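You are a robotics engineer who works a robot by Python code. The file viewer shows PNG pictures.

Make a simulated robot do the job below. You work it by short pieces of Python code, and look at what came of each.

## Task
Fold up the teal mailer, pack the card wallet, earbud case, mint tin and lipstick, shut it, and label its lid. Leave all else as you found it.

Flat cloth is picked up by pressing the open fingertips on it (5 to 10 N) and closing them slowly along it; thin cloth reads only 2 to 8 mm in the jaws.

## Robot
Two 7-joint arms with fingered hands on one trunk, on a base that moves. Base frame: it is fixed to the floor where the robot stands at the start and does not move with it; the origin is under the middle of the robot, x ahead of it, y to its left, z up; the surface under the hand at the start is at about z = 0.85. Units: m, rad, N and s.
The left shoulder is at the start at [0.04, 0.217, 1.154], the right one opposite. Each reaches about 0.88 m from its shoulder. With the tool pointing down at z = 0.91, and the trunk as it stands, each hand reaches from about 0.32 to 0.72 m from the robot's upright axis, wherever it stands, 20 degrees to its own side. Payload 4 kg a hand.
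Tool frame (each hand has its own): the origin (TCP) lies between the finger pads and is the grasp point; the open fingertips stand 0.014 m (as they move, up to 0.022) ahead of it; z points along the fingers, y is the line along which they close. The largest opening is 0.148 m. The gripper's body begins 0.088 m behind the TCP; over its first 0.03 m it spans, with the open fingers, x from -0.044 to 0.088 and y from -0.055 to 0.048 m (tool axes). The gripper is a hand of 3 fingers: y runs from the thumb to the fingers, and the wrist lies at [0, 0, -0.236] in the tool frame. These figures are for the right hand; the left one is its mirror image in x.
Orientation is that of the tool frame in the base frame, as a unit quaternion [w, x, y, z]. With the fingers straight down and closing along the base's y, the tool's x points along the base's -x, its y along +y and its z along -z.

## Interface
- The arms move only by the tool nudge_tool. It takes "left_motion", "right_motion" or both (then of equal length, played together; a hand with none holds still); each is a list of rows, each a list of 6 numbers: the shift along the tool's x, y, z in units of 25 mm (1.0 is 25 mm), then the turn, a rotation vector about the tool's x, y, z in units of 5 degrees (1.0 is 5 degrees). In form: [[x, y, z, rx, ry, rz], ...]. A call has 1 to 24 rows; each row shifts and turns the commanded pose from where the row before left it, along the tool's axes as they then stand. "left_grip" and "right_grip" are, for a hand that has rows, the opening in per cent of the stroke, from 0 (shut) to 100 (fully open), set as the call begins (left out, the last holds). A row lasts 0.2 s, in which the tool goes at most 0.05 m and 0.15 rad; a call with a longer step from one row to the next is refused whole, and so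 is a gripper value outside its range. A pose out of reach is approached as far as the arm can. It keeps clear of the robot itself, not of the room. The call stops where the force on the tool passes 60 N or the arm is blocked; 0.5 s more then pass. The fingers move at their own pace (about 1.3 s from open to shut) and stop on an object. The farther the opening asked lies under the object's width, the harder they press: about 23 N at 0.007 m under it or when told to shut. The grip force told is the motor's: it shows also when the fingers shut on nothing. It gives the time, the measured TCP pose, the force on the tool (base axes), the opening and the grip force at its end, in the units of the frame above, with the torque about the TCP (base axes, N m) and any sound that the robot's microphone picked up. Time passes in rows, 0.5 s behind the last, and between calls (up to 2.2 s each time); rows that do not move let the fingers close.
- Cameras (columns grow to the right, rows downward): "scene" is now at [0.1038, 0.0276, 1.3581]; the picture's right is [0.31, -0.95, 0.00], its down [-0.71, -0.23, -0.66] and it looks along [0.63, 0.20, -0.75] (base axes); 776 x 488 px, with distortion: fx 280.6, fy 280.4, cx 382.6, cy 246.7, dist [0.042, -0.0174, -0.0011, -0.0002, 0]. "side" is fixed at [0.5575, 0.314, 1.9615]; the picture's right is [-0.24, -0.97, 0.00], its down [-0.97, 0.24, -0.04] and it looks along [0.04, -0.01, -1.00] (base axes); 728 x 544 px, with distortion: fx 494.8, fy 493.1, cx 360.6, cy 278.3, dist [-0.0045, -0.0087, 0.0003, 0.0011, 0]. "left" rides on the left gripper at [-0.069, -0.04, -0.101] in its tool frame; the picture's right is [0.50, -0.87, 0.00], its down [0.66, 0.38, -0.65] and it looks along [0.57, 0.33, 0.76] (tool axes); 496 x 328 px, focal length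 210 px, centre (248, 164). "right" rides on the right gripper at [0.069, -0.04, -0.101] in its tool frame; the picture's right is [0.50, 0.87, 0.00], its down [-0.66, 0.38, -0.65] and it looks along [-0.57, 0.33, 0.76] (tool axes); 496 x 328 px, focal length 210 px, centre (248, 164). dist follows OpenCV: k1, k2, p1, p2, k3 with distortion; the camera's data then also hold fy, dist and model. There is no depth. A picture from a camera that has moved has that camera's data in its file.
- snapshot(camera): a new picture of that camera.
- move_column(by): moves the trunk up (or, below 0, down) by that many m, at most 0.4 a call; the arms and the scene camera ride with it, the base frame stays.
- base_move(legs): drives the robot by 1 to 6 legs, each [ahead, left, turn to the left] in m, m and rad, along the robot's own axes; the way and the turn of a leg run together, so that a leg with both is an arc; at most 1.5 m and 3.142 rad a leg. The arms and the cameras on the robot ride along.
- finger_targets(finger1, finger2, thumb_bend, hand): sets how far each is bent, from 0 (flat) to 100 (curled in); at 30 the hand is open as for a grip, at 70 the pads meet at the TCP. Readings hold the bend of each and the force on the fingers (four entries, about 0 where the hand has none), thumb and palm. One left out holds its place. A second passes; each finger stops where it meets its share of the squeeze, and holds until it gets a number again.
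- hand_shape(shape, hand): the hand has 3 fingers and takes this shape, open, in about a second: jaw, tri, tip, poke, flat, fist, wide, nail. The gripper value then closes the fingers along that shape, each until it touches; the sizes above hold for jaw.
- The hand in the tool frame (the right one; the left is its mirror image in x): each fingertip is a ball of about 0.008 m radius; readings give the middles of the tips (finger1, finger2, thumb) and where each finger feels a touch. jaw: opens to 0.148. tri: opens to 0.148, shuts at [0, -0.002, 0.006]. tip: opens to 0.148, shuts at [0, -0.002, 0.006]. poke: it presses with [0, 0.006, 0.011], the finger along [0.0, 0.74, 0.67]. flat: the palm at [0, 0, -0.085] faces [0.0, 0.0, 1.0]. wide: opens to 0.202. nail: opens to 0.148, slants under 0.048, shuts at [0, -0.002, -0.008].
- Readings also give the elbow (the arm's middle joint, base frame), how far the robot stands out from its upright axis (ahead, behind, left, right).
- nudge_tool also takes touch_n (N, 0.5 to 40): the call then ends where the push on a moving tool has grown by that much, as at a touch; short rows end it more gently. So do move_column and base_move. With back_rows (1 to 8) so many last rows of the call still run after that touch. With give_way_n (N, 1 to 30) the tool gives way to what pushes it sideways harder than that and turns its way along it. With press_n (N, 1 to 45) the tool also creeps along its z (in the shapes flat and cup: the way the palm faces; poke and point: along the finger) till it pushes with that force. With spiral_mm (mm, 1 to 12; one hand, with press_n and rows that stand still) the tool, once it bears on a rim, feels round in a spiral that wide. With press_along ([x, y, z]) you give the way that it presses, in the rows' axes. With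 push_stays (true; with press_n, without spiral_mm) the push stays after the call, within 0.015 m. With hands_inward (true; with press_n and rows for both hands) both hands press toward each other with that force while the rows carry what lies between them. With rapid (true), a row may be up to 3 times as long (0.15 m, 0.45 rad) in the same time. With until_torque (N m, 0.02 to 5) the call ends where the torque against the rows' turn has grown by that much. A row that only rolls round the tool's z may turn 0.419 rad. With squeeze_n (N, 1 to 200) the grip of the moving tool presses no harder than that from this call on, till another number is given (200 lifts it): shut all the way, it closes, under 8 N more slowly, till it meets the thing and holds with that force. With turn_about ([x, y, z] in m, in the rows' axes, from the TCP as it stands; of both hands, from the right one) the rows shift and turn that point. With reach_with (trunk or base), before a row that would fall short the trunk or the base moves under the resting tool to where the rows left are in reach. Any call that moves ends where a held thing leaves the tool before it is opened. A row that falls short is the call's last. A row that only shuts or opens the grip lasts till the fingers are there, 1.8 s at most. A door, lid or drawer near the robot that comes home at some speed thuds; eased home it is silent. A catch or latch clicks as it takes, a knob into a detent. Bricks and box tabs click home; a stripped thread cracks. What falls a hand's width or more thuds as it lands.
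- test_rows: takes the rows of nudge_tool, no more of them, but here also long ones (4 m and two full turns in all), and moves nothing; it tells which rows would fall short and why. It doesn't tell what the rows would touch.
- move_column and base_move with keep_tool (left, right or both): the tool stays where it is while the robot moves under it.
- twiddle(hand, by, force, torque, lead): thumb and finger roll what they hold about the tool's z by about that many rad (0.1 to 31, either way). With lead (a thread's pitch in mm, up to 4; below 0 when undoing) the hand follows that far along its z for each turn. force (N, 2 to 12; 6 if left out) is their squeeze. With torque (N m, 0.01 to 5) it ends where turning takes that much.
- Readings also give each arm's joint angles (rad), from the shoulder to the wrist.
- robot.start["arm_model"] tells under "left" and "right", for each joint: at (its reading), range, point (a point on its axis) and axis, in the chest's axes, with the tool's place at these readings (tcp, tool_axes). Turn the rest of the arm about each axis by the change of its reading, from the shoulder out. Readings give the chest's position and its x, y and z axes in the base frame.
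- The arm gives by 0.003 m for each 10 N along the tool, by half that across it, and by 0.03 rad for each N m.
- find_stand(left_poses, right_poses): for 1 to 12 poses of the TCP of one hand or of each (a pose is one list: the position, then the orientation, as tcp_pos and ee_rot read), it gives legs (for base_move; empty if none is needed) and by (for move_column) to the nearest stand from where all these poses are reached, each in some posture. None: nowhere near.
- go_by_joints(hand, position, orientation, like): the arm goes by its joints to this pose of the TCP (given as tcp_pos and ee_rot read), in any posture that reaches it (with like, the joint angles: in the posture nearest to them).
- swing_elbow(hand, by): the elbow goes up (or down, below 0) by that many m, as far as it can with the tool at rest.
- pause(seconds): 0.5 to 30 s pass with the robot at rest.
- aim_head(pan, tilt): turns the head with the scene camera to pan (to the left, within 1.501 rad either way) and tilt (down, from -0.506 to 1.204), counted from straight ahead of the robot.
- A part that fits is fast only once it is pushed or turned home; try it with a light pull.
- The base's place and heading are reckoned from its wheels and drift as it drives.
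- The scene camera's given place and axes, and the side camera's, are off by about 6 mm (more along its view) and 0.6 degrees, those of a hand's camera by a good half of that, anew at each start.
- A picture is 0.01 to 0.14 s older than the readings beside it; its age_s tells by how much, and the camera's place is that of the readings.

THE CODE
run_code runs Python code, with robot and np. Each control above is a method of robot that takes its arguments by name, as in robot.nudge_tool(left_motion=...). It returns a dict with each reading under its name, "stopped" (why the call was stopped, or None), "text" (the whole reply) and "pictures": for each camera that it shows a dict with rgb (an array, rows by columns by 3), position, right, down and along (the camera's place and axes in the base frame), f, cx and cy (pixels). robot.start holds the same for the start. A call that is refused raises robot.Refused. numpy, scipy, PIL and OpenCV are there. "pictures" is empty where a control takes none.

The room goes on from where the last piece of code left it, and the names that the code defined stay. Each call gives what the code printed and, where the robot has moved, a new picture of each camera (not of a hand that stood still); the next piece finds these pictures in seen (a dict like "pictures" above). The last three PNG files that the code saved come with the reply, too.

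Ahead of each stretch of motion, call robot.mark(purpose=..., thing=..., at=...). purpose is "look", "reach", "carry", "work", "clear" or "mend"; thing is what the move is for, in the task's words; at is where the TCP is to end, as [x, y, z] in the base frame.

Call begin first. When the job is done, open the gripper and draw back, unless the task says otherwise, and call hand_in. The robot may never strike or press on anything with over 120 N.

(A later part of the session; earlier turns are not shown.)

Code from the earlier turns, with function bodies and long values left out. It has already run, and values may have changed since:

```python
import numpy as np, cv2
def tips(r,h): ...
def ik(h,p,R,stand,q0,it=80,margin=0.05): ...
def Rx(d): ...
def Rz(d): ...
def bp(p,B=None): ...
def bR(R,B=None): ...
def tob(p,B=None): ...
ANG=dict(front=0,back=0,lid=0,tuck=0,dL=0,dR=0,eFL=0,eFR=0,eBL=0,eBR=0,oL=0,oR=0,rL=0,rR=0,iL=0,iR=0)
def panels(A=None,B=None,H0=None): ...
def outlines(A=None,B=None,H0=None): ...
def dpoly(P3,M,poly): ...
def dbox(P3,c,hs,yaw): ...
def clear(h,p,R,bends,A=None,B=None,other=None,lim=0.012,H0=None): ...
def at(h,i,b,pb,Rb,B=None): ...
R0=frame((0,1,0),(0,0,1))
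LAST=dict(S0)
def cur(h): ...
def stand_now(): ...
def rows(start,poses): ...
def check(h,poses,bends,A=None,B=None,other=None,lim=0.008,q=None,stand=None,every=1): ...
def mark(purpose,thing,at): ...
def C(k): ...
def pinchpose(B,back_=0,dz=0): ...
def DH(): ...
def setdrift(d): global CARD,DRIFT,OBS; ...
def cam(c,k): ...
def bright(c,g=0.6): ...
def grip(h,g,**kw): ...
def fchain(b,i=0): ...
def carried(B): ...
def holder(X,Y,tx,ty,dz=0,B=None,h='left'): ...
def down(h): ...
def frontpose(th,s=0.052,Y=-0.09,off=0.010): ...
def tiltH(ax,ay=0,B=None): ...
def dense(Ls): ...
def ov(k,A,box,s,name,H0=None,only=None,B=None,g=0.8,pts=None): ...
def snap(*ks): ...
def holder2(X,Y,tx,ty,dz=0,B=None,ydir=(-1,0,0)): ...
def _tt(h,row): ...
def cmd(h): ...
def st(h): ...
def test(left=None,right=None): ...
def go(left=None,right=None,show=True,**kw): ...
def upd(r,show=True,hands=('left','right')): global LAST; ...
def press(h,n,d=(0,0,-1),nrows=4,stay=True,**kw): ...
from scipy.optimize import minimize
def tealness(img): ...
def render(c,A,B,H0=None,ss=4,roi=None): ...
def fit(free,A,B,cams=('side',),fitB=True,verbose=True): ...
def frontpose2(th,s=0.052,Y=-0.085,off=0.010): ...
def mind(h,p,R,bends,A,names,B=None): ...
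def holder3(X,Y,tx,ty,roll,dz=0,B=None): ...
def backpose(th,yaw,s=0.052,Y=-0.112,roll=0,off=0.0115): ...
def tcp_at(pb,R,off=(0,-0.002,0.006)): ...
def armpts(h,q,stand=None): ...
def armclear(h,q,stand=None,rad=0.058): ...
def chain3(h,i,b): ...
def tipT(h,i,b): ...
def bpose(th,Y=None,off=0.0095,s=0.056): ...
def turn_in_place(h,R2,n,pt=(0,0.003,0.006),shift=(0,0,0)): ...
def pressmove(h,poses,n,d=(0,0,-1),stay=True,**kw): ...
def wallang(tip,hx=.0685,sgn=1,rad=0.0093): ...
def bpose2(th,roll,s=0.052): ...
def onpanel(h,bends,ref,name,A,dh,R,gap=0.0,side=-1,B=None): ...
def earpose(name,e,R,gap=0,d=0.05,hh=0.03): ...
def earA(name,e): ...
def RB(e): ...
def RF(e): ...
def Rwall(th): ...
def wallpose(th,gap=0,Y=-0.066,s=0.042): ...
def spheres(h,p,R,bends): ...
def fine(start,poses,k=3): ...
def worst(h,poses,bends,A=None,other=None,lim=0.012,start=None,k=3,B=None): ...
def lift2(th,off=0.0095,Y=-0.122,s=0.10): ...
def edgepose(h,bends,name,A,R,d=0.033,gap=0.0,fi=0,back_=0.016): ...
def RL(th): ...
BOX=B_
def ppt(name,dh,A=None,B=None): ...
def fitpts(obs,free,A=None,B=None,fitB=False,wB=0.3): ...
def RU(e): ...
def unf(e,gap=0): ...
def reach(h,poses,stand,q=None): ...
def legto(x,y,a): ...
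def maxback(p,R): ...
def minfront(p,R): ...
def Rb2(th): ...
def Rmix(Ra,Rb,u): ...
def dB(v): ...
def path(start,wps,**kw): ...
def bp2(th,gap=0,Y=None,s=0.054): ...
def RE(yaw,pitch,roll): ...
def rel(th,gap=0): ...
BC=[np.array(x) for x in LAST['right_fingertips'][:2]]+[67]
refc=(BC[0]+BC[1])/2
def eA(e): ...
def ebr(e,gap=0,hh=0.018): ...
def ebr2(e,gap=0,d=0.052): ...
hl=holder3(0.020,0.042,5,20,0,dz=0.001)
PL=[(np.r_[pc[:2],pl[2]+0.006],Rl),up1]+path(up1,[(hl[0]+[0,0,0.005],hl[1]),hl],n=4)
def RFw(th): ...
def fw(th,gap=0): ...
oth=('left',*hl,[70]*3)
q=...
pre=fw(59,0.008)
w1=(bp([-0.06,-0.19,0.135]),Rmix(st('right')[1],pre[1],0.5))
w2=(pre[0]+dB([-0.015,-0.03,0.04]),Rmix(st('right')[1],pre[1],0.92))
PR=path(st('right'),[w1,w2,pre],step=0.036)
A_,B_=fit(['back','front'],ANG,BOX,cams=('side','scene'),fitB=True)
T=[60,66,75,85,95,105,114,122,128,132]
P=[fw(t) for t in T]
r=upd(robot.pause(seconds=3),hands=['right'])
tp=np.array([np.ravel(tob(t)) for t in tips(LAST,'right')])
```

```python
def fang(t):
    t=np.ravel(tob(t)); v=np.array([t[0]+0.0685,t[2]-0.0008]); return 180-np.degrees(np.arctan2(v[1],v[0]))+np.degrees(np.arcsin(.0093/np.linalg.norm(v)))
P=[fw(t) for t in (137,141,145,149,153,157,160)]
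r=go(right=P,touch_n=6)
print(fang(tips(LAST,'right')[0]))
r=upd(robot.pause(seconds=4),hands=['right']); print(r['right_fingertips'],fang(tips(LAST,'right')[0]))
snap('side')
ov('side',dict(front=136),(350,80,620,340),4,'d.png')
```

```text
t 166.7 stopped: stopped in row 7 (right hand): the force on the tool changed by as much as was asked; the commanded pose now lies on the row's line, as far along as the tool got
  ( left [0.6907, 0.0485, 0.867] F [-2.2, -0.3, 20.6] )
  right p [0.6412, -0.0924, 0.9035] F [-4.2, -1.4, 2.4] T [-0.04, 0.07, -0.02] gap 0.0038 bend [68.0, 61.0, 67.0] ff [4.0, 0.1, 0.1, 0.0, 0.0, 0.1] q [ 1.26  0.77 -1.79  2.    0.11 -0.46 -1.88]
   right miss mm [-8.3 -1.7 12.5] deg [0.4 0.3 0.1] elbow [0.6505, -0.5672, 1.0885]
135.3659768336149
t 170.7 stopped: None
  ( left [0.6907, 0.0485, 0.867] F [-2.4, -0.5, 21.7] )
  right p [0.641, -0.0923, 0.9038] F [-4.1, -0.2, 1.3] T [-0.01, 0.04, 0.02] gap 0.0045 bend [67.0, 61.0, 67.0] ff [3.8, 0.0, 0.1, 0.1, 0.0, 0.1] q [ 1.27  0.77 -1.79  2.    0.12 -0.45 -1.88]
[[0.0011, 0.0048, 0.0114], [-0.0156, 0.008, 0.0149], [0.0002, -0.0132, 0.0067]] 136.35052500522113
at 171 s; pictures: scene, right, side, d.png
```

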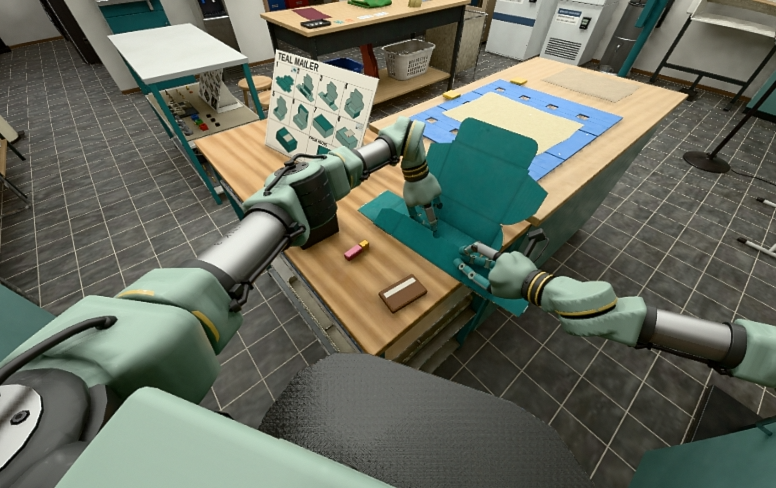

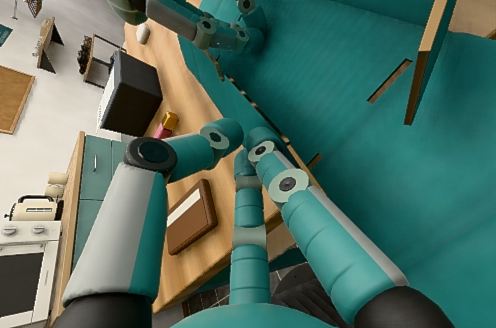

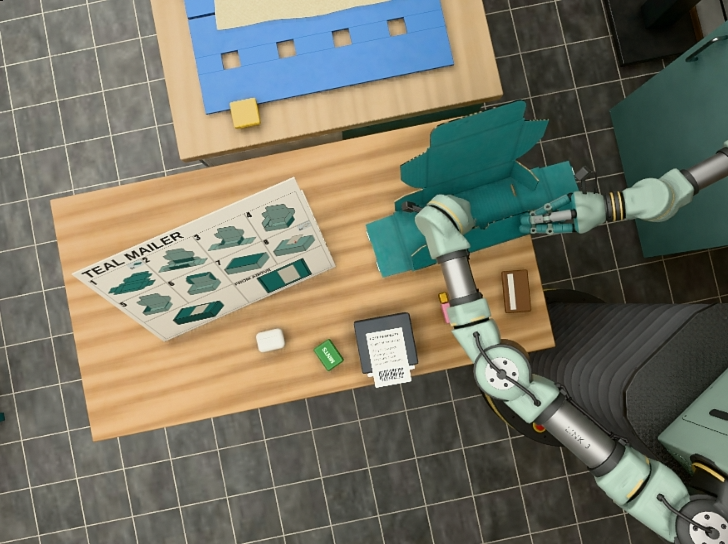

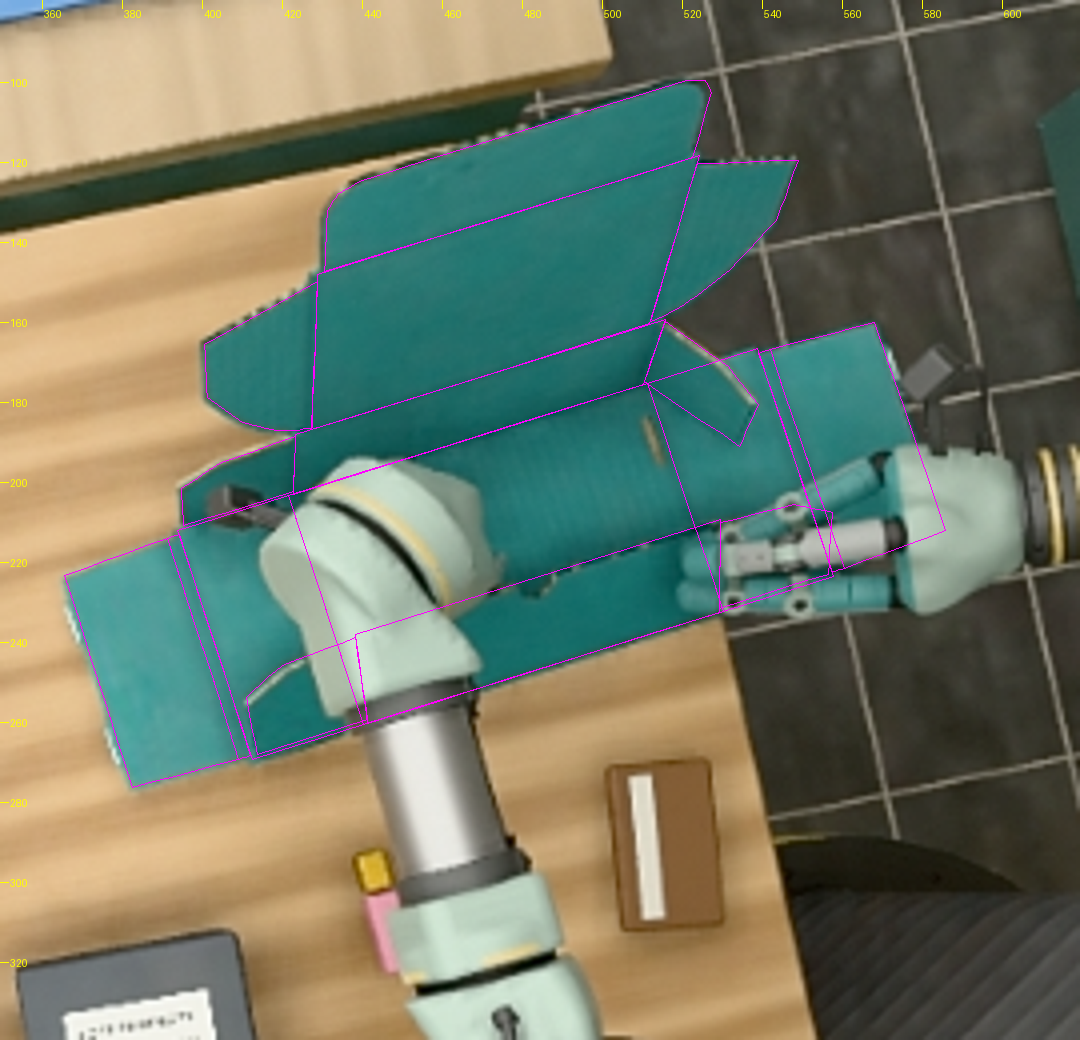

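```python
def fA(e): return dict(eFR=e,front=np.interp(e,[0,20,70,95,130],[76,80,79,76,74]))
def efr(e,gap=0,hh=0.018,A=None):
    R=RE(np.interp(e,[0,60,130],[-18,-12,-6]),np.interp(e,[0,40],[16,19]),np.interp(e,[0,90],[-198,-189]))
    return onpanel('right',BC,refc,'eFR',A or fA(e),(np.interp(e,[0,60,90,130,145],[0.046,0.046,0.046,0.052,0.053]),-hh),R,gap)
oth=('left',*cur('left'),[70]*3)
for e in (0,8,38,70,97,115,130,142):
    p,R=efr(e); M,_=panels(fA(e))['eFR']; tp=np.array([p+R@tipT('right',i,BC[i]) for i in range(3)]); loc=(tp-M[:3,3])@M[:3,:3]
    print(e,np.round(tob(p),3),np.round(loc*1000).astype(int).tolist(),{k:v for k,v in clear('right',p,R,BC,fA(e),other=oth,lim=0.014).items() if 'eFR' not in k})
PRl=[fw(t) for t in (140,132,123,113,103,94,87,81,77)]+[fw(74,0.002)]
pre=efr(0,0.006,A=dict(front=74))
PP=path(PRl[-1],[(0.5*(pre[0]+PRl[-1][0])+dB([-0.004,0,0]),Rmix(PRl[-1][1],pre[1],0.5)),pre],step=0.025,ease=False)
print(worst('right',PP,BC,dict(front=76),start=PRl[-1]),test(right=PRl+PP))
mark('work','teal mailer: right front ear',pre[0])
r=go(right=PRl+PP); print(r['right_fingertips'])
snap('scene','side','left','right')
A_,B_=fit(['back','front'],{**ANG,'front':75},BOX,cams=('side','scene'),fitB=True)
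ov('side',A_,(350,80,620,340),4,'d.png',B=B_)
ov('left',A_,(0,0,496,328),2.2,'l.png',B=B_)
ov('right',A_,(0,0,496,328),2.2,'r.png',B=B_)
```

```text
0 [[-0.094 -0.162  0.026]] [[49, -19, -10], [43, -17, -31], [47, -42, -18]] {'t0-oR': 12, 'f0-oR': 13}
8 [[-0.087 -0.164  0.029]] [[50, -19, -9], [42, -17, -30], [48, -42, -17]] {'t0-oR': 10, 'f0-oR': 11}
38 [[-0.057 -0.162  0.035]] [[55, -19, -9], [37, -17, -23], [49, -42, -14]] {'t1-oR': 9, 'f1-oR': 10, 't0-oR': 14}
70 [[-0.033 -0.142  0.039]] [[57, -18, -9], [35, -18, -13], [51, -41, -11]] {'t1-oR': 14}
97 [[-0.025 -0.122  0.043]] [[58, -17, -15], [36, -19, -9], [54, -41, -14]] {}
115 [[-0.022 -0.108  0.045]] [[59, -17, -21], [40, -19, -9], [56, -41, -19]] {}
130 [[-0.022 -0.095  0.045]] [[60, -16, -25], [44, -20, -9], [57, -41, -23]] {}
142 [[-0.026 -0.085  0.044]] [[59, -16, -28], [47, -20, -9], [56, -41, -25]] {}
{'f0-front': (5, 0), 't0-front': (5, 0), 'f0-eFR': (6, 0), 't0-eFR': (7, 0)} True
t 174.8 stopped: None
  ( left [0.6908, 0.0485, 0.867] F [-3.2, -0.4, 22.0] )
  right p [0.5854, -0.1652, 0.8772] F [0.7, 0.7, 1.1] T [-0.01, 0.0, 0.01] gap 0.0096 bend [63.0, 61.0, 67.0] ff [0.0, 0.0, 0.0, 0.0, 0.0, 0.0] q [ 0.87  0.92 -1.66  2.23 -0.4  -0.67 -1.74]
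   right miss mm [ 0.5 -1.3  2.5] deg [ 0.1  0.1 -0.1] elbow [0.5989, -0.6421, 1.0244]
[[0.007, 0.0087, 0.0143], [-0.0156, 0.008, 0.0149], [0.0002, -0.0132, 0.0067]]
box [0.6754 0.0038 3.7157] {'front': 80.7, 'back': 71.0, 'lid': -2.0, 'tuck': 0.0, 'dL': 0.0, 'dR': 0.0, 'eFL': 0.0, 'eFR': 0.0, 'eBL': 0.0, 'eBR': 60.0, 'oL': 0.0, 'oR': 0.0, 'rL': 0.0, 'rR': 0.0, 'iL': 0.0, 'iR': 0.0}
at 175 s; pictures: scene, right, side, d.png, l.png, r.png
```

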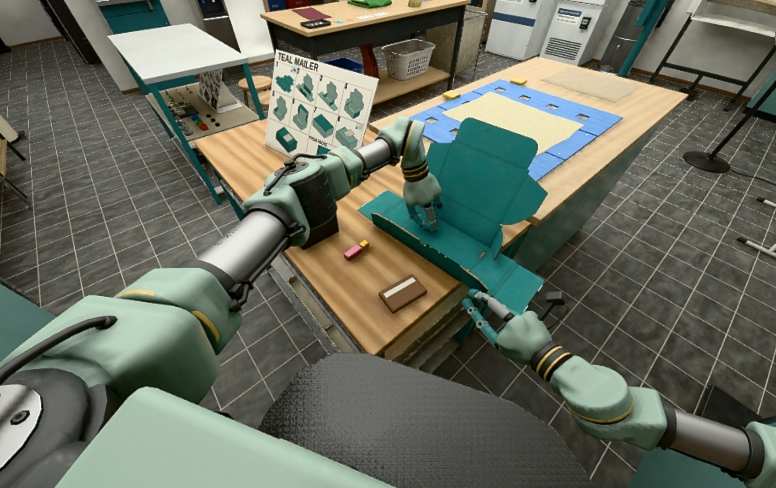

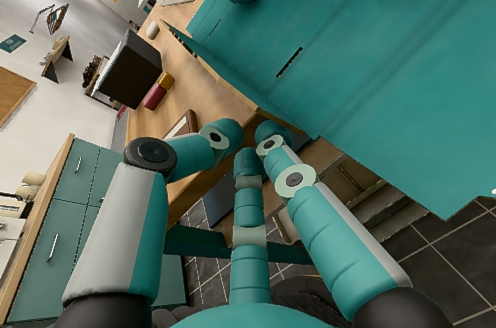

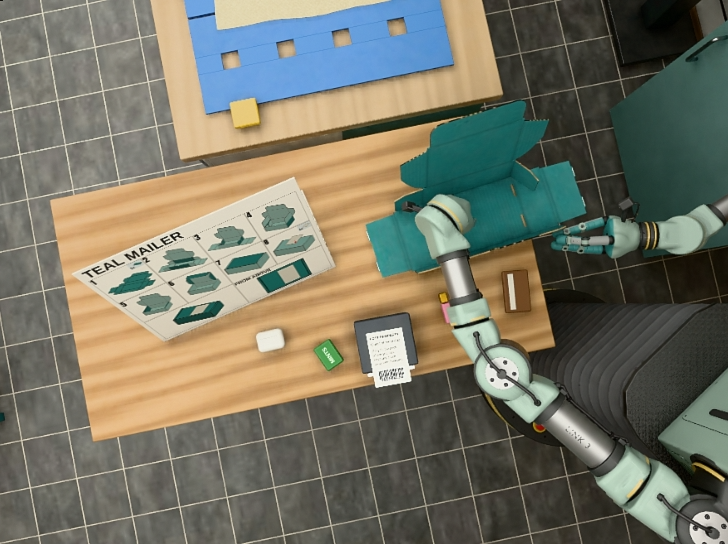

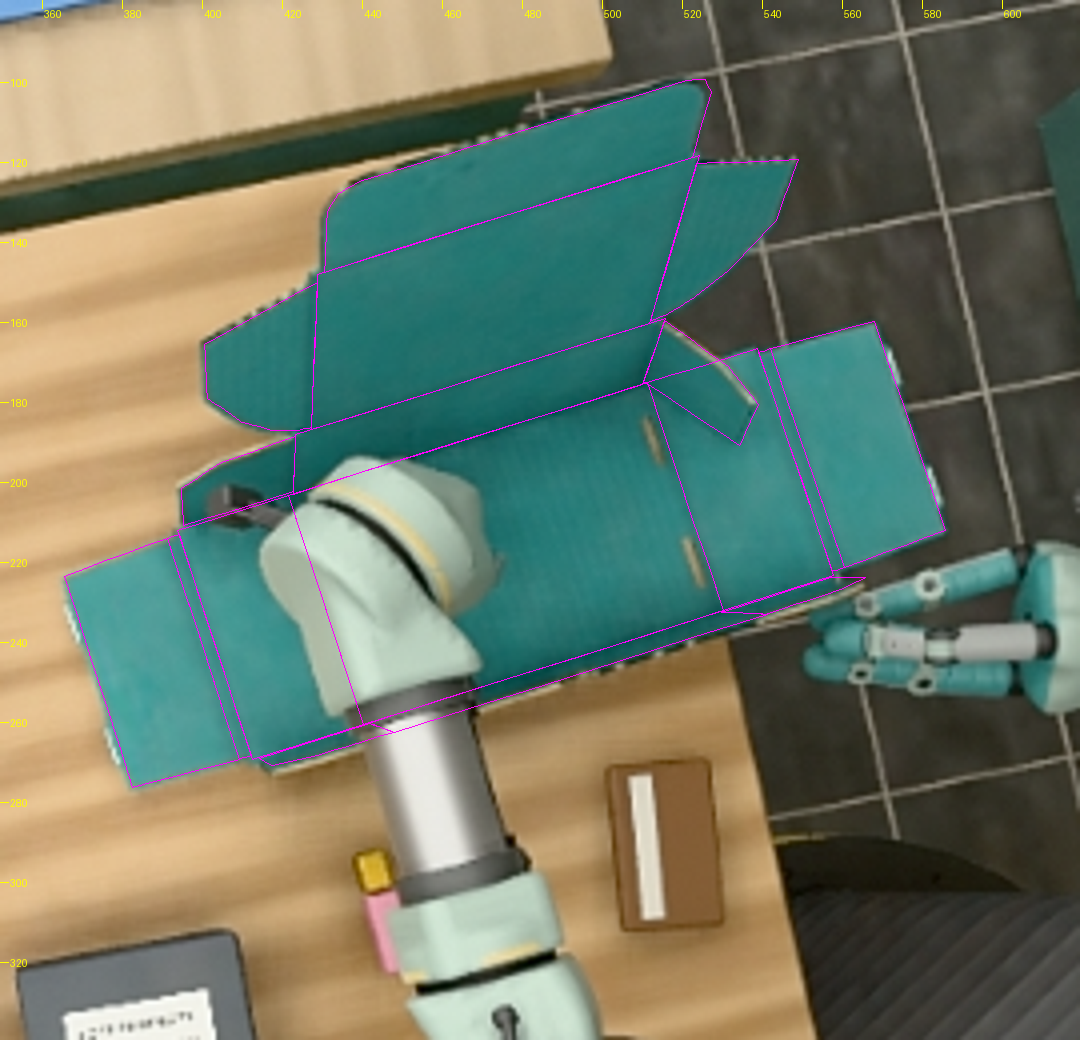

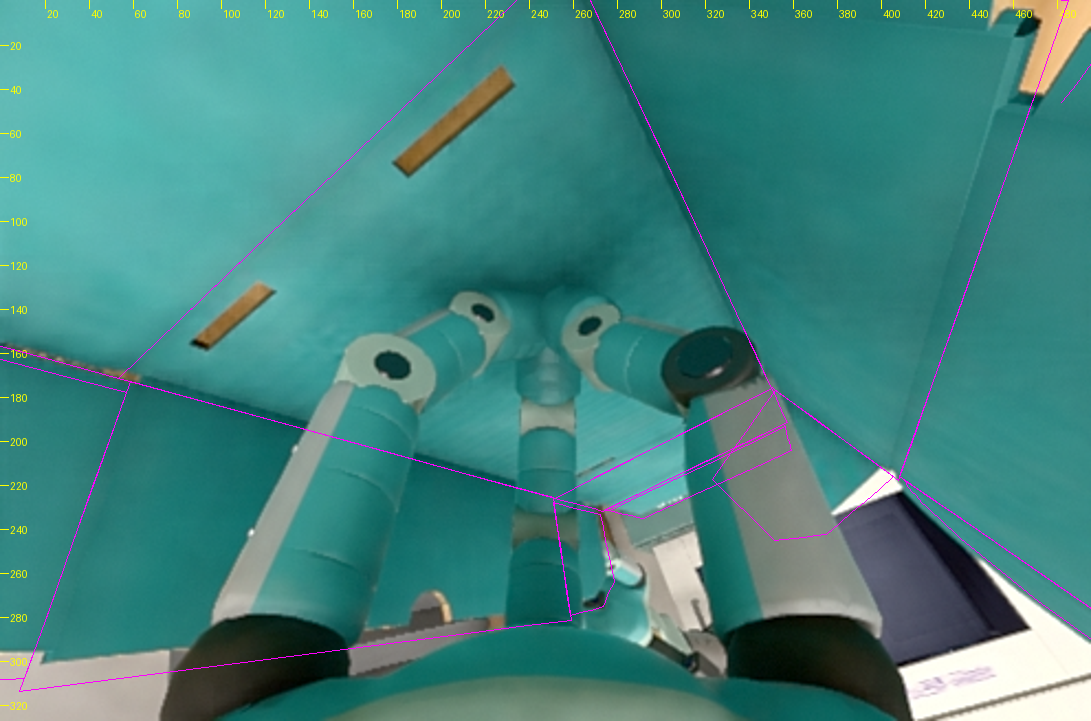

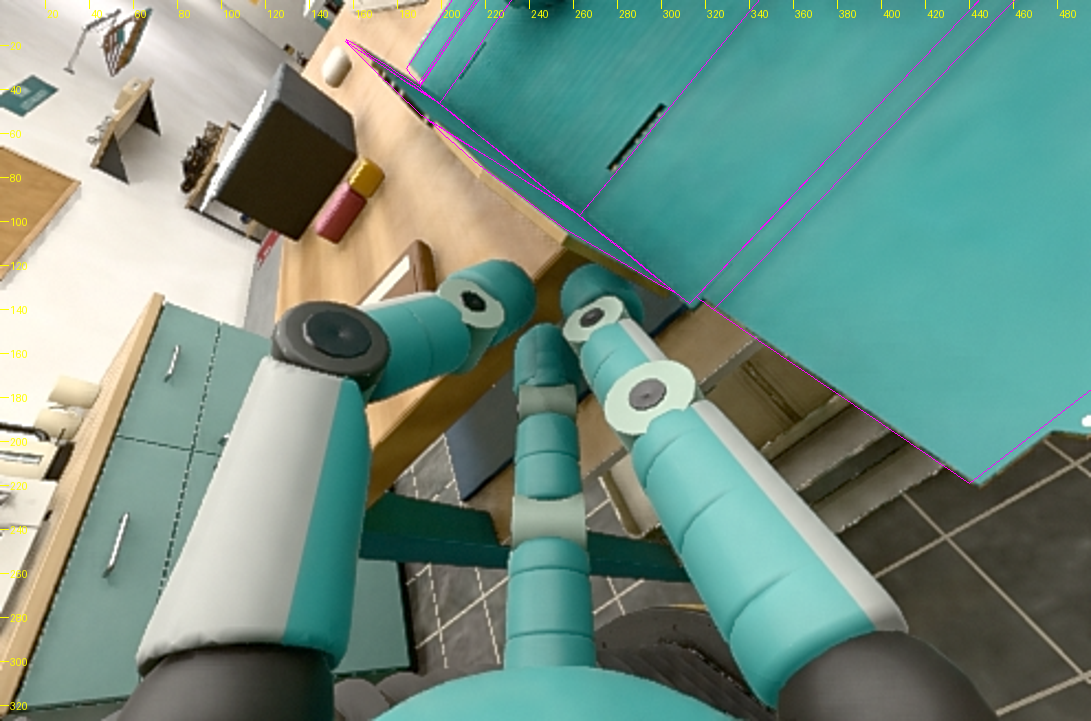

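```python
BOX[:]=B_; ANG.update(front=79.)
def fA(e): return dict(eFR=e,front=np.interp(e,[0,20,70,95,130],[79,82,81,79,77]))
E=[3,14,28,43,58,72,85,97,108,117,125,131,135,137]
PE=[efr(e) for e in E]
print(test(right=PE))
mark('work','teal mailer: right front ear',PE[-1][0])
r=go(right=PE); print(r['right_fingertips'])
snap('scene','side','left','right')
A_,_=fit(['front'],{**ANG,'eFR':133},BOX,cams=('side','scene'),fitB=False)
ov('side',A_,(450,130,620,280),6,'d.png')
ov('right',A_,(0,0,496,328),2.2,'r.png')
```

```text
True
t 178.1 stopped: None
  ( left [0.6909, 0.0485, 0.867] F [-2.7, -0.1, 21.8] )
  right p [0.66, -0.0861, 0.8939] F [0.6, -0.6, 0.6] T [-0.01, -0.01, -0.04] gap 0.0103 bend [63.0, 61.0, 67.0] ff [0.1, 0.6, 0.1, 0.1, 0.0, 0.0] q [ 1.18  0.77 -1.72  1.83 -0.28 -0.14 -1.74]
   right miss mm [1.5 0.9 0.4] deg [ 0.1 -0.   0. ] elbow [0.6415, -0.5721, 1.069]
[[0.007, 0.0087, 0.0143], [-0.0156, 0.008, 0.0149], [0.0, -0.0138, 0.0063]]
box [0.6754 0.0038 3.7157] {'front': 77.8, 'back': 71.0, 'lid': -2.0, 'tuck': 0.0, 'dL': 0.0, 'dR': 0.0, 'eFL': 0.0, 'eFR': 133.0, 'eBL': 0.0, 'eBR': 60.0, 'oL': 0.0, 'oR': 0.0, 'rL': 0.0, 'rR': 0.0, 'iL': 0.0, 'iR': 0.0}
at 178 s; pictures: scene, right, side, d.png, r.png
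```

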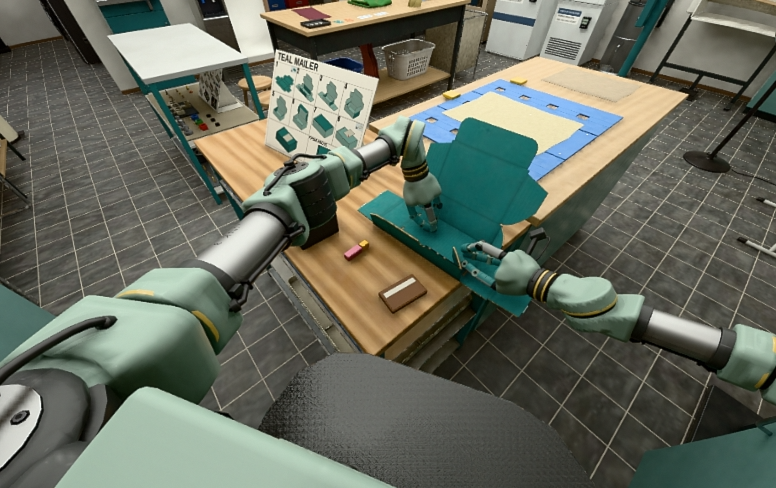

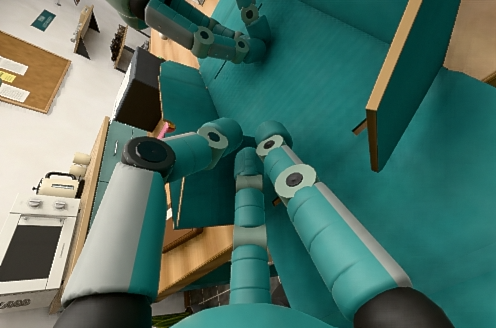

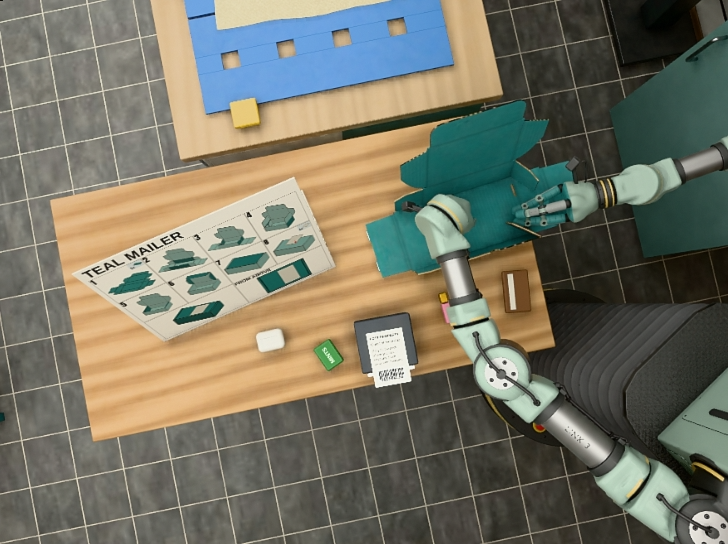

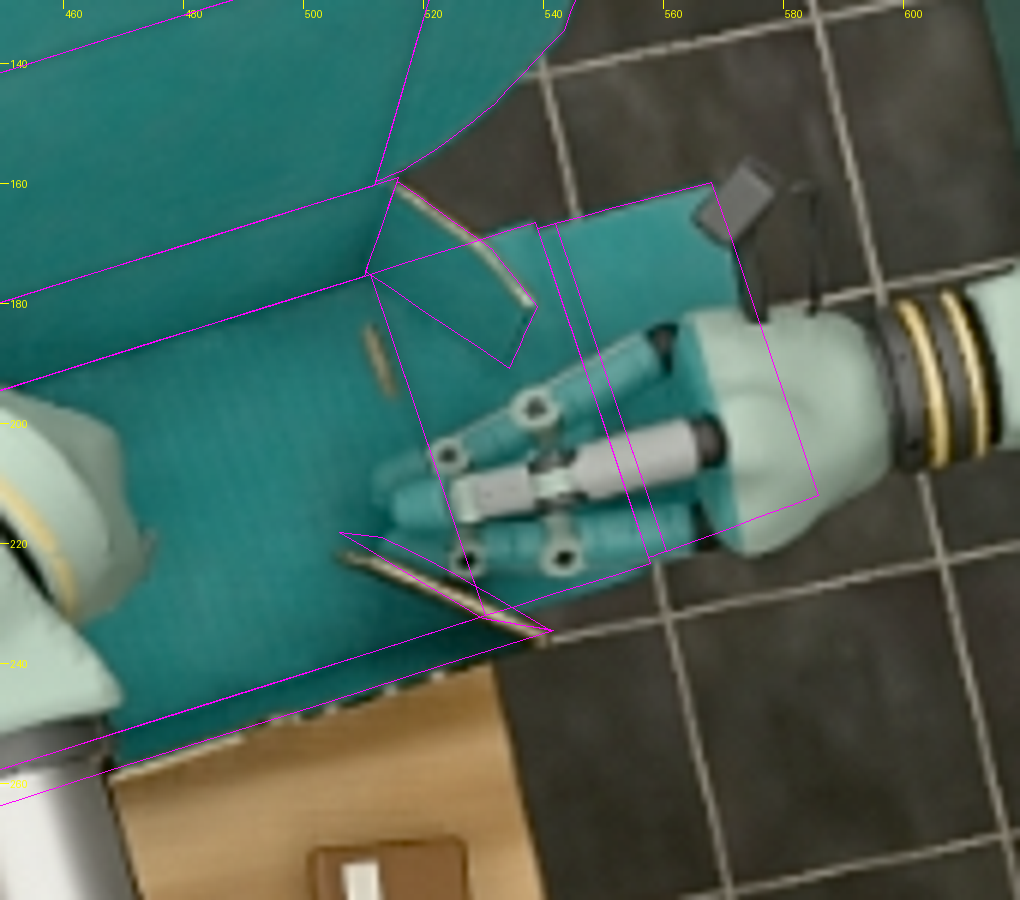

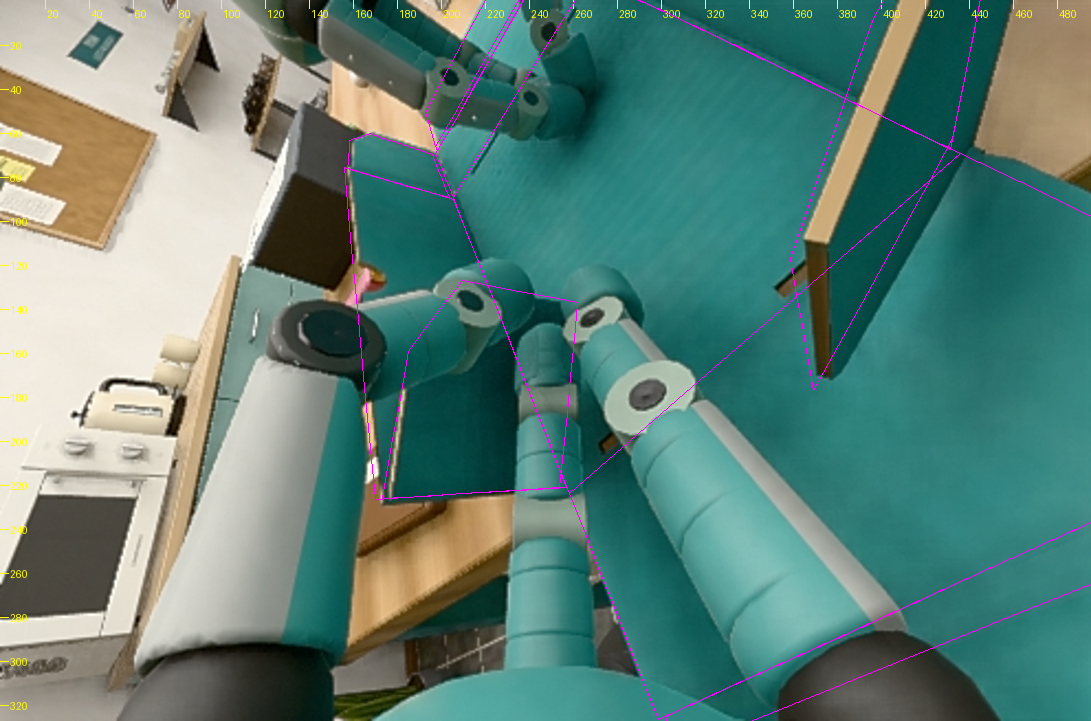

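```python
ANG.update(front=77.,eFR=63.)
def bendr(r): return float(np.interp(r,[0.007,0.045,0.082],[70,50,30]))
def wingpose(tu,tz,p,r,X=0.0,side=-1,h='right'):
    # thumb tip centre at (u,z), pitch p (down), fingers on the inner side
    R=bR((np.eye(3) if side<0 else Rz(180))@Rx(-p)@R0)
    return bp([X,side*(0.107-tu),tz])-R@tipT(h,2,bendr(r)),R
def wing2d(o,r,i):
    a=np.radians([o,o+r,o+r+i]); d=np.c_[-np.cos(a),np.sin(a)]*np.array([[.066],[.007],[.064]])
    return np.vstack([[0,.0008],np.array([0,.0008])+np.cumsum(d,0)])
def simwing(poses,rs,th=None,th0=None,side=-1,h='right',verbose=True,el=60):
    th=np.zeros(3) if th is None else np.array(th,float); th0=np.zeros(3) if th0 is None else np.array(th0,float); out=[]
    for k in range(len(poses)):
        for sub in ((0.34,0.67,1.0) if k else (1.0,)):
            p=poses[k][0]*sub+poses[max(k-1,0)][0]*(1-sub); R=Rmix(poses[max(k-1,0)][1],poses[k][1],sub); rr=rs[k]*sub+rs[max(k-1,0)]*(1-sub)
            S,N=spheres(h,p,R,[bendr(rr)]*3); Pb=tob(S[:,:3]); ok=np.abs(Pb[:,0])<0.066+S[:,3]*0.5
            Q=np.c_[0.107-side*Pb[ok,1],Pb[ok,2]]; rad=S[ok,3]+0.0008; Nn=N[ok]
            def gaps(t):
                W=wing2d(*t); best=np.full(len(Q),1.0); sg=np.ones(len(Q))
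                for a,b in zip(W[:-1],W[1:]):
                    d=b-a; s=np.clip((Q-a)@d/(d@d),0,1); v=Q-a-np.outer(s,d); dist=np.linalg.norm(v,axis=1)
                    n=np.array([-d[1],d[0]]); m=dist<best-1e-9; best[m]=dist[m]; sg[m]=np.where((v@n)[m]>=0,1,-1)
                return np.where((sg<0)&(best<0.02),-best,best)-rad
            f=lambda t:0.5*np.sum(np.radians(t-th0)**2)*0.085+0.5*2e4*np.sum(np.minimum(gaps(t),0)**2)
            th=minimize(f,th,method='L-BFGS-B',bounds=[(-10,110),(-10,135),(-10,135)],options=dict(ftol=1e-13,gtol=1e-9,eps=1e-4)).x
            th0=np.maximum(th0,th-el)
        g=gaps(th); out.append(th.copy())
        if verbose: print(k,np.round(th),'phi',round(th.sum()-90),sorted(set(Nn[g<0.0003])),'tip',np.round(wing2d(*th)[-1],3))
    return out,th0
KEY=[(-0.036,-0.068,-22),(-0.033,-0.052,-20),(-0.031,-0.036,-14),(-0.031,-0.018,-7),(-0.030,0.002,-1),(-0.026,0.022,4),(-0.019,0.038,9),(-0.013,0.047,15),(-0.0098,0.05,22)]
KEY2=[(-0.0095,z,p) for z,p in zip(np.linspace(0.049,0.04,8),np.linspace(30,86,8))]
KEY3=[(-0.0095,0.038,89,0.034),(-0.0095,0.036,90,0.028),(-0.0095,0.034,90,0.022),(-0.0095,0.032,90,0.016),(-0.0095,0.031,90,0.0135)]
PW=[wingpose(*k,0.04) for k in KEY+KEY2]+[wingpose(*k) for k in KEY3]; RS=[0.04]*(len(KEY)+len(KEY2))+[k[3] for k in KEY3]
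TH_,_=simwing(PW,RS)
oth=('left',*cur('left'),[70]*3)
for k,((p,R),r_,t) in enumerate(zip(PW,RS,TH_)):
    e=np.interp(t[0],[35,90],[62,90]); c=clear('right',p,R,[bendr(r_)]*3,dict(oR=t[0],rR=t[1],iR=t[2],eFR=e,eBR=e),other=oth,lim=0.012)
    print(k,np.round(tob(p),3),{a:b for a,b in c.items() if not a.endswith(('oR','rR','iR'))})
```

```text
0 [0. 0. 0.] phi -90 [] tip [-0.137  0.001]
1 [13. -0.  0.] phi -77 [np.str_('t0'), np.str_('t1')] tip [-0.133  0.033]
2 [36.  0. -0.] phi -54 [np.str_('t0'), np.str_('t1')] tip [-0.111  0.08 ]
3 [56. -0. -0.] phi -34 [np.str_('t0'), np.str_('t1')] tip [-0.076  0.115]
4 [71.  1. -0.] phi -18 [np.str_('t0'), np.str_('t1')] tip [-0.044  0.131]
5 [78. 12.  6.] phi 6 [np.str_('t0'), np.str_('t1')] tip [-0.006  0.136]
6 [79. 21. 16.] phi 27 [np.str_('t0'), np.str_('t1')] tip [0.017 0.13 ]
7 [85. 18. 15.] phi 28 [np.str_('t0'), np.str_('t1'), np.str_('t2')] tip [0.026 0.13 ]
8 [89. 20. 16.] phi 35 [np.str_('t0'), np.str_('t1'), np.str_('t2')] tip [0.038 0.126]
9 [90. 27. 22.] phi 49 [np.str_('t0'), np.str_('t1'), np.str_('t2')] tip [0.051 0.115]
10 [96. 28. 23.] phi 56 [np.str_('t0'), np.str_('t1')] tip [0.064 0.108]
11 [108.  20.  15.] phi 53 [np.str_('t0'), np.str_('t1')] tip [0.075 0.108]
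12 [110.  31.  21.] phi 73 [np.str_('t0'), np.str_('t1')] tip [0.089 0.086]
13 [110.  49.  33.] phi 102 [np.str_('t0'), np.str_('t1')] tip [0.092 0.052]
14 [90. 59. 54.] phi 113 [np.str_('t0'), np.str_('t1'), np.str_('t2')] tip [0.064 0.045]
15 [90. 65. 57.] phi 122 [np.str_('t0'), np.str_('t1'), np.str_('t2')] tip [0.06  0.036]
16 [90. 73. 58.] phi 130 [np.str_('t0'), np.str_('t1'), np.str_('t2')] tip [0.055 0.028]
17 [90. 83. 59.] phi 141 [np.str_('t0'), np.str_('t1'), np.str_('t2')] tip [0.046 0.018]
18 [89. 94. 59.] phi 152 [np.str_('t0'), np.str_('t1'), np.str_('t2')] tip [0.036 0.01 ]
19 [ 89. 107.  58.] phi 165 [np.str_('t0'), np.str_('t1'), np.str_('t2')] tip [0.023 0.003]
20 [ 89. 121.  58.] phi 179 [np.str_('t0'), np.str_('t1'), np.str_('t2')] tip [ 0.007 -0.001]
21 [ 89. 130.  55.] phi 184 [np.str_('t0'), np.str_('t1'), np.str_('t2')] tip [-0.    -0.001]
0 [[ 0.    -0.163 -0.033]] {}
1 [[-0.    -0.159 -0.017]] {}
2 [[ 0.    -0.153  0.001]] {}
3 [[ 0.    -0.149  0.021]] {}
4 [[-0.    -0.144  0.042]] {}
5 [[ 0.    -0.136  0.062]] {}
6 [[-0.    -0.126  0.078]] {'t2-eFR': 9, 't2-eBR': 10}
7 [[ 0.    -0.115  0.087]] {'t2-eFR': 8, 't2-eBR': 10}
8 [[-0.    -0.107  0.089]] {'t2-eFR': 8, 't2-eBR': 10}
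9 [[-0.    -0.102  0.086]] {'t2-eFR': 8, 't2-eBR': 10}
10 [[-0.    -0.097  0.083]] {'t2-eFR': 8, 't2-eBR': 10}
11 [[-0.    -0.092  0.078]] {'t2-eFR': 8, 't2-eBR': 10}
12 [[-0.    -0.088  0.073]] {'t2-eFR': 7, 't2-eBR': 9}
13 [[ 0.    -0.084  0.068]] {'t2-eFR': 7, 't2-eBR': 9, 'f2-eFR': 12}
14 [[-0.    -0.081  0.062]] {'t2-eFR': 7, 't2-eBR': 9, 'f2-eFR': 11}
15 [[-0.    -0.079  0.055]] {'t2-eFR': 7, 't2-eBR': 8, 'f2-eFR': 10}
16 [[-0.    -0.077  0.049]] {'t2-eFR': 7, 't2-eBR': 8, 'f2-eFR': 9, 'f2-eBR': 11}
17 [[ 0.    -0.083  0.044]] {'t2-eFR': 6, 't2-eBR': 7, 'f2-eFR': 9, 'f2-eBR': 11}
18 [[-0.    -0.088  0.042]] {'t2-eFR': 6, 't2-eBR': 7, 'f2-eFR': 9, 'f2-eBR': 10}
19 [[-0.    -0.094  0.04 ]] {'t2-eFR': 6, 't2-eBR': 6, 'f2-eFR': 8, 'f2-eBR': 10}
20 [[-0.    -0.1    0.038]] {'t0-eFR': 4, 't1-eBR': 4, 't2-eFR': 5, 't2-eBR': 6, 'f0-eFR': 7, 'f1-eBR': 7, 'f2-eFR': 8, 'f2-eBR': 10}
21 [[-0.    -0.102  0.037]] {'t0-eFR': 0, 't1-eBR': 0, 'f0-eFR': 3, 'f1-eBR': 3, 't2-eFR': 5, 't2-eBR': 6, 'f2-eFR': 8, 'f2-eBR': 9}
at 178 s; pictures: none, as the robot has not moved
```

```python
def fingerkey(phi,a,r,tu=-0.0098):
    ph=np.radians(phi); H=np.array([0,0.0668])+0.007*np.array([np.sin(ph*0.55),np.cos(ph*0.55)])
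    F=H+a*np.array([np.sin(ph),np.cos(ph)])+0.0093*np.array([-np.cos(ph),np.sin(ph)]); D=1.5*r
    p=np.arcsin(min(1,(F[0]-tu)/D)); return (tu,F[1]-D*np.cos(p),np.degrees(p))
def fk1(fu,fz,p,r): return (fu-1.5*r*np.sin(np.radians(p)),fz-1.5*r*np.cos(np.radians(p)),p)
r1=0.054
KEY=[fk1(*k,r1) for k in [(-0.058,-0.013,-22),(-0.055,0.002,-19),(-0.049,0.018,-13),(-0.042,0.035,-7),(-0.036,0.055,-3),(-0.031,0.076,0),(-0.025,0.098,2),(-0.014,0.117,4)]]
KEY2=[fingerkey(f,0.053,r1) for f in (8,18,28,38,48,58,68,78,88,96)]
print(np.round(KEY,3)); print(np.round(KEY2,3))
KEY3=[(-0.0098,0.035,64,0.049),(-0.0098,0.036,71,0.044),(-0.0098,0.036,78,0.039),(-0.0098,0.035,84,0.033),(-0.0095,0.034,88,0.027),(-0.0095,0.033,90,0.021),(-0.0095,0.032,90,0.016)]
PW=[wingpose(*k,r1) for k in KEY+KEY2]+[wingpose(*k) for k in KEY3]; RS=[r1]*(len(KEY)+len(KEY2))+[k[3] for k in KEY3]
TH_,_=simwing(PW,RS)
q=np.array(LAST['right_joint angles']); q[6]+=3
for k,((p,R),r_,t) in enumerate(zip(PW,RS,TH_)):
    q,er=ik('right',p,R,stand_now(),q)
    e=np.interp(t[0],[35,90],[62,90]); c=clear('right',p,R,[bendr(r_)]*3,dict(oR=t[0],rR=t[1],iR=t[2],eFR=e,eBR=e),other=oth,lim=0.016)
    print(k,np.round(tob(p),3),round(er,3),{a:b for a,b in c.items() if not (a.endswith(('oR','rR','iR','eFR','eBR')) and a[0] in 'tf')})
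```

```text
[[ -0.028  -0.088 -22.   ]
 [ -0.029  -0.075 -19.   ]
 [ -0.031  -0.061 -13.   ]
 [ -0.032  -0.045  -7.   ]
 [ -0.032  -0.026  -3.   ]
 [ -0.031  -0.005   0.   ]
 [ -0.028   0.017   2.   ]
 [ -0.02    0.036   4.   ]]
[[-0.01   0.047  6.026]
 [-0.01   0.048 13.229]
 [-0.01   0.049 20.472]
 [-0.01   0.049 27.657]
 [-0.01   0.049 34.67 ]
 [-0.01   0.048 41.354]
 [-0.01   0.046 47.489]
 [-0.01   0.043 52.747]
 [-0.01   0.038 56.671]
 [-0.01   0.032 58.491]]
0 [0. 0. 0.] phi -90 [] tip [-0.137  0.001]
1 [11. -0. -0.] phi -79 [np.str_('t0'), np.str_('t1')] tip [-0.135  0.026]
2 [29. -0. -0.] phi -61 [np.str_('t0'), np.str_('t1')] tip [-0.12   0.068]
3 [49. -0. -0.] phi -41 [np.str_('t0'), np.str_('t1')] tip [-0.09   0.104]
4 [64. -0. -0.] phi -26 [np.str_('t0'), np.str_('t1')] tip [-0.059  0.124]
5 [72. 10.  5.] phi -3 [np.str_('t0'), np.str_('t1')] tip [-0.025  0.134]
6 [68. 22. 18.] phi 18 [np.str_('t0'), np.str_('t1')] tip [-0.005  0.13 ]
7 [74. 17. 15.] phi 17 [np.str_('t0'), np.str_('t1'), np.str_('t2')] tip [0.    0.133]
8 [89.  5.  5.] phi 9 [np.str_('t0'), np.str_('t1'), np.str_('t2')] tip [0.01  0.137]
9 [89. 10.  9.] phi 19 [np.str_('t0'), np.str_('t1'), np.str_('t2')] tip [0.021 0.134]
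10 [89. 16. 14.] phi 29 [np.str_('t0'), np.str_('t1'), np.str_('t2')] tip [0.032 0.13 ]
11 [89. 21. 19.] phi 39 [np.str_('t0'), np.str_('t1'), np.str_('t2')] tip [0.042 0.123]
12 [89. 26. 23.] phi 49 [np.str_('t0'), np.str_('t1'), np.str_('t2')] tip [0.05  0.115]
13 [89. 31. 28.] phi 59 [np.str_('t0'), np.str_('t1'), np.str_('t2')] tip [0.058 0.106]
14 [89. 36. 33.] phi 69 [np.str_('t0'), np.str_('t1'), np.str_('t2')] tip [0.063 0.096]
15 [89. 42. 38.] phi 79 [np.str_('t0'), np.str_('t1'), np.str_('t2')] tip [0.067 0.085]
16 [89. 47. 43.] phi 88 [np.str_('t0'), np.str_('t1'), np.str_('t2')] tip [0.068 0.073]
17 [89. 51. 47.] phi 96 [np.str_('t0'), np.str_('t1'), np.str_('t2')] tip [0.068 0.064]
18 [89. 55. 51.] phi 105 [np.str_('t0'), np.str_('t1'), np.str_('t2')] tip [0.067 0.055]
19 [89. 61. 56.] phi 116 [np.str_('t0'), np.str_('t1'), np.str_('t2')] tip [0.062 0.042]
20 [89. 70. 59.] phi 128 [np.str_('t0'), np.str_('t1'), np.str_('t2')] tip [0.056 0.03 ]
21 [89. 83. 59.] phi 142 [np.str_('t0'), np.str_('t1'), np.str_('t2')] tip [0.045 0.018]
22 [89. 96. 59.] phi 154 [np.str_('t0'), np.str_('t1'), np.str_('t2')] tip [0.034 0.008]
23 [ 89. 110.  58.] phi 167 [np.str_('t0'), np.str_('t1'), np.str_('t2')] tip [0.02  0.002]
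24 [ 89. 122.  57.] phi 178 [np.str_('t0'), np.str_('t1'), np.str_('t2')] tip [ 0.007 -0.001]
0 [[ 0.    -0.16  -0.041]] 0.0 {}
1 [[ 0.    -0.159 -0.026]] 0.0 {}
2 [[ 0.    -0.156 -0.01 ]] 0.0 {}
3 [[ 0.    -0.152  0.007]] 0.0 {}
4 [[-0.    -0.148  0.027]] 0.0 {}
5 [[ 0.    -0.144  0.049]] 0.0 {}
6 [[ 0.    -0.139  0.071]] 0.0 {}
7 [[ 0.    -0.129  0.09 ]] 0.0 {}
8 [[-0.    -0.117  0.101]] 0.0 {}
9 [[ 0.    -0.11   0.102]] 0.0 {}
10 [[-0.    -0.104  0.101]] 0.0 {}
11 [[ 0.    -0.097  0.099]] 0.0 {}
12 [[-0.    -0.091  0.096]] 0.0 {}
13 [[ 0.    -0.086  0.092]] 0.0 {}
14 [[-0.    -0.081  0.087]] 0.0 {}
15 [[-0.    -0.078  0.08 ]] 0.0 {}
16 [[-0.    -0.075  0.073]] 0.0 {}
17 [[-0.    -0.074  0.066]] 0.0 {}
18 [[-0.    -0.076  0.062]] 0.0 {}
19 [[-0.    -0.078  0.056]] 0.0 {}
20 [[ 0.   -0.08  0.05]] 0.0 {}
21 [[-0.    -0.085  0.044]] 0.0 {}
22 [[-0.    -0.09   0.041]] 0.0 {}
23 [[-0.    -0.095  0.039]] 0.0 {}
24 [[-0.    -0.1    0.038]] 0.0 {}
at 178 s; pictures: none, as the robot has not moved
```

```python
def efr2(e,gap=0,d=0.051):
    return onpanel('right',BC,refc,'eFR',dict(eFR=e,front=77),(d,-0.017),RE(-7,19,-189),gap)
PE=[efr2(e) for e in (130,119,106,93,81,71)]+[efr2(63,0.003)]
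seq=[([-0.028,-0.185,0.048],18,-178),([-0.02,-0.215,0.054],16,-161),([-0.012,-0.245,0.052],13,-143),([-0.006,-0.268,0.044],9,-125),([-0.002,-0.281,0.032],5,-108),([0,-0.286,0.02],2,-95)]
P1=PE+[(bp(p),RE(-7*(1-k/5),pi,ro)) for k,(p,pi,ro) in enumerate(seq)]
print(worst('right',P1[6:],BC,dict(eFR=66),start=P1[5],lim=0.02))
print(clear('right',*P1[-1],[30]*3,lim=0.03))
pre=wingpose(*KEY[0],r1)
seq2=[([0,-0.286,0.006],-2,-80),([0,-0.285,-0.014],-7,-62),([0,-0.281,-0.036],-12,-44),([0,-0.272,-0.055],-17,-27),([0,-0.255,-0.066],-20,-12),([0,-0.23,-0.066],-22,-3),([0,-0.2,-0.058],-22,0),([0,-0.175,-0.049],-22,0)]
P2=[(bp(p),RE(0,pi,ro)) for p,pi,ro in seq2]+[(pre[0]+[0,0,-0.002],pre[1])]
print(worst('right',P2,[30]*3,start=P1[-1],lim=0.02),worst('right',P2,[bendr(r1)]*3,start=P1[-1],lim=0.02))
print(test(right=P1+P2))
print(np.round(np.abs(np.array(rows(st('right'),P1+P2))).max(0),2))
```

```text
{'t0-eFR': (-2, 0), 't2-eFR': (0, 0), 'f0-eFR': (4, 0), 't1-eFR': (5, 0), 'f2-eFR': (6, 0), 'f1-eFR': (12, 0), 't1-oR': (14, 0), 'f1-oR': (16, 0), 't0-oR': (17, 0), 'f0-oR': (19, 0), 'f1-rR': (20, 0)}
{}
{'t1-oR': (-5, 8), 't0-oR': (-5, 8), 't1-rR': (-3, 8), 't0-rR': (-3, 8), 'f0-rR': (-2, 8), 'f1-rR': (-2, 8), 'f1-iR': (-1, 8), 'f0-iR': (-1, 8), 'f0-oR': (-1, 8), 'f1-oR': (-1, 8), 't1-iR': (0, 8), 't0-iR': (0, 8)} {'t1-oR': (7, 8), 't0-oR': (7, 8), 'f0-rR': (8, 8), 'f1-rR': (8, 8), 'f0-oR': (8, 8), 'f1-oR': (8, 8), 't1-rR': (9, 8), 't0-rR': (9, 8), 'f0-iR': (9, 8), 'f1-iR': (9, 8), 't1-iR': (12, 8), 't0-iR': (12, 8)}
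True
[0.79 0.59 1.3  0.82 0.95 3.6 ]
at 178 s; pictures: scene, side
```

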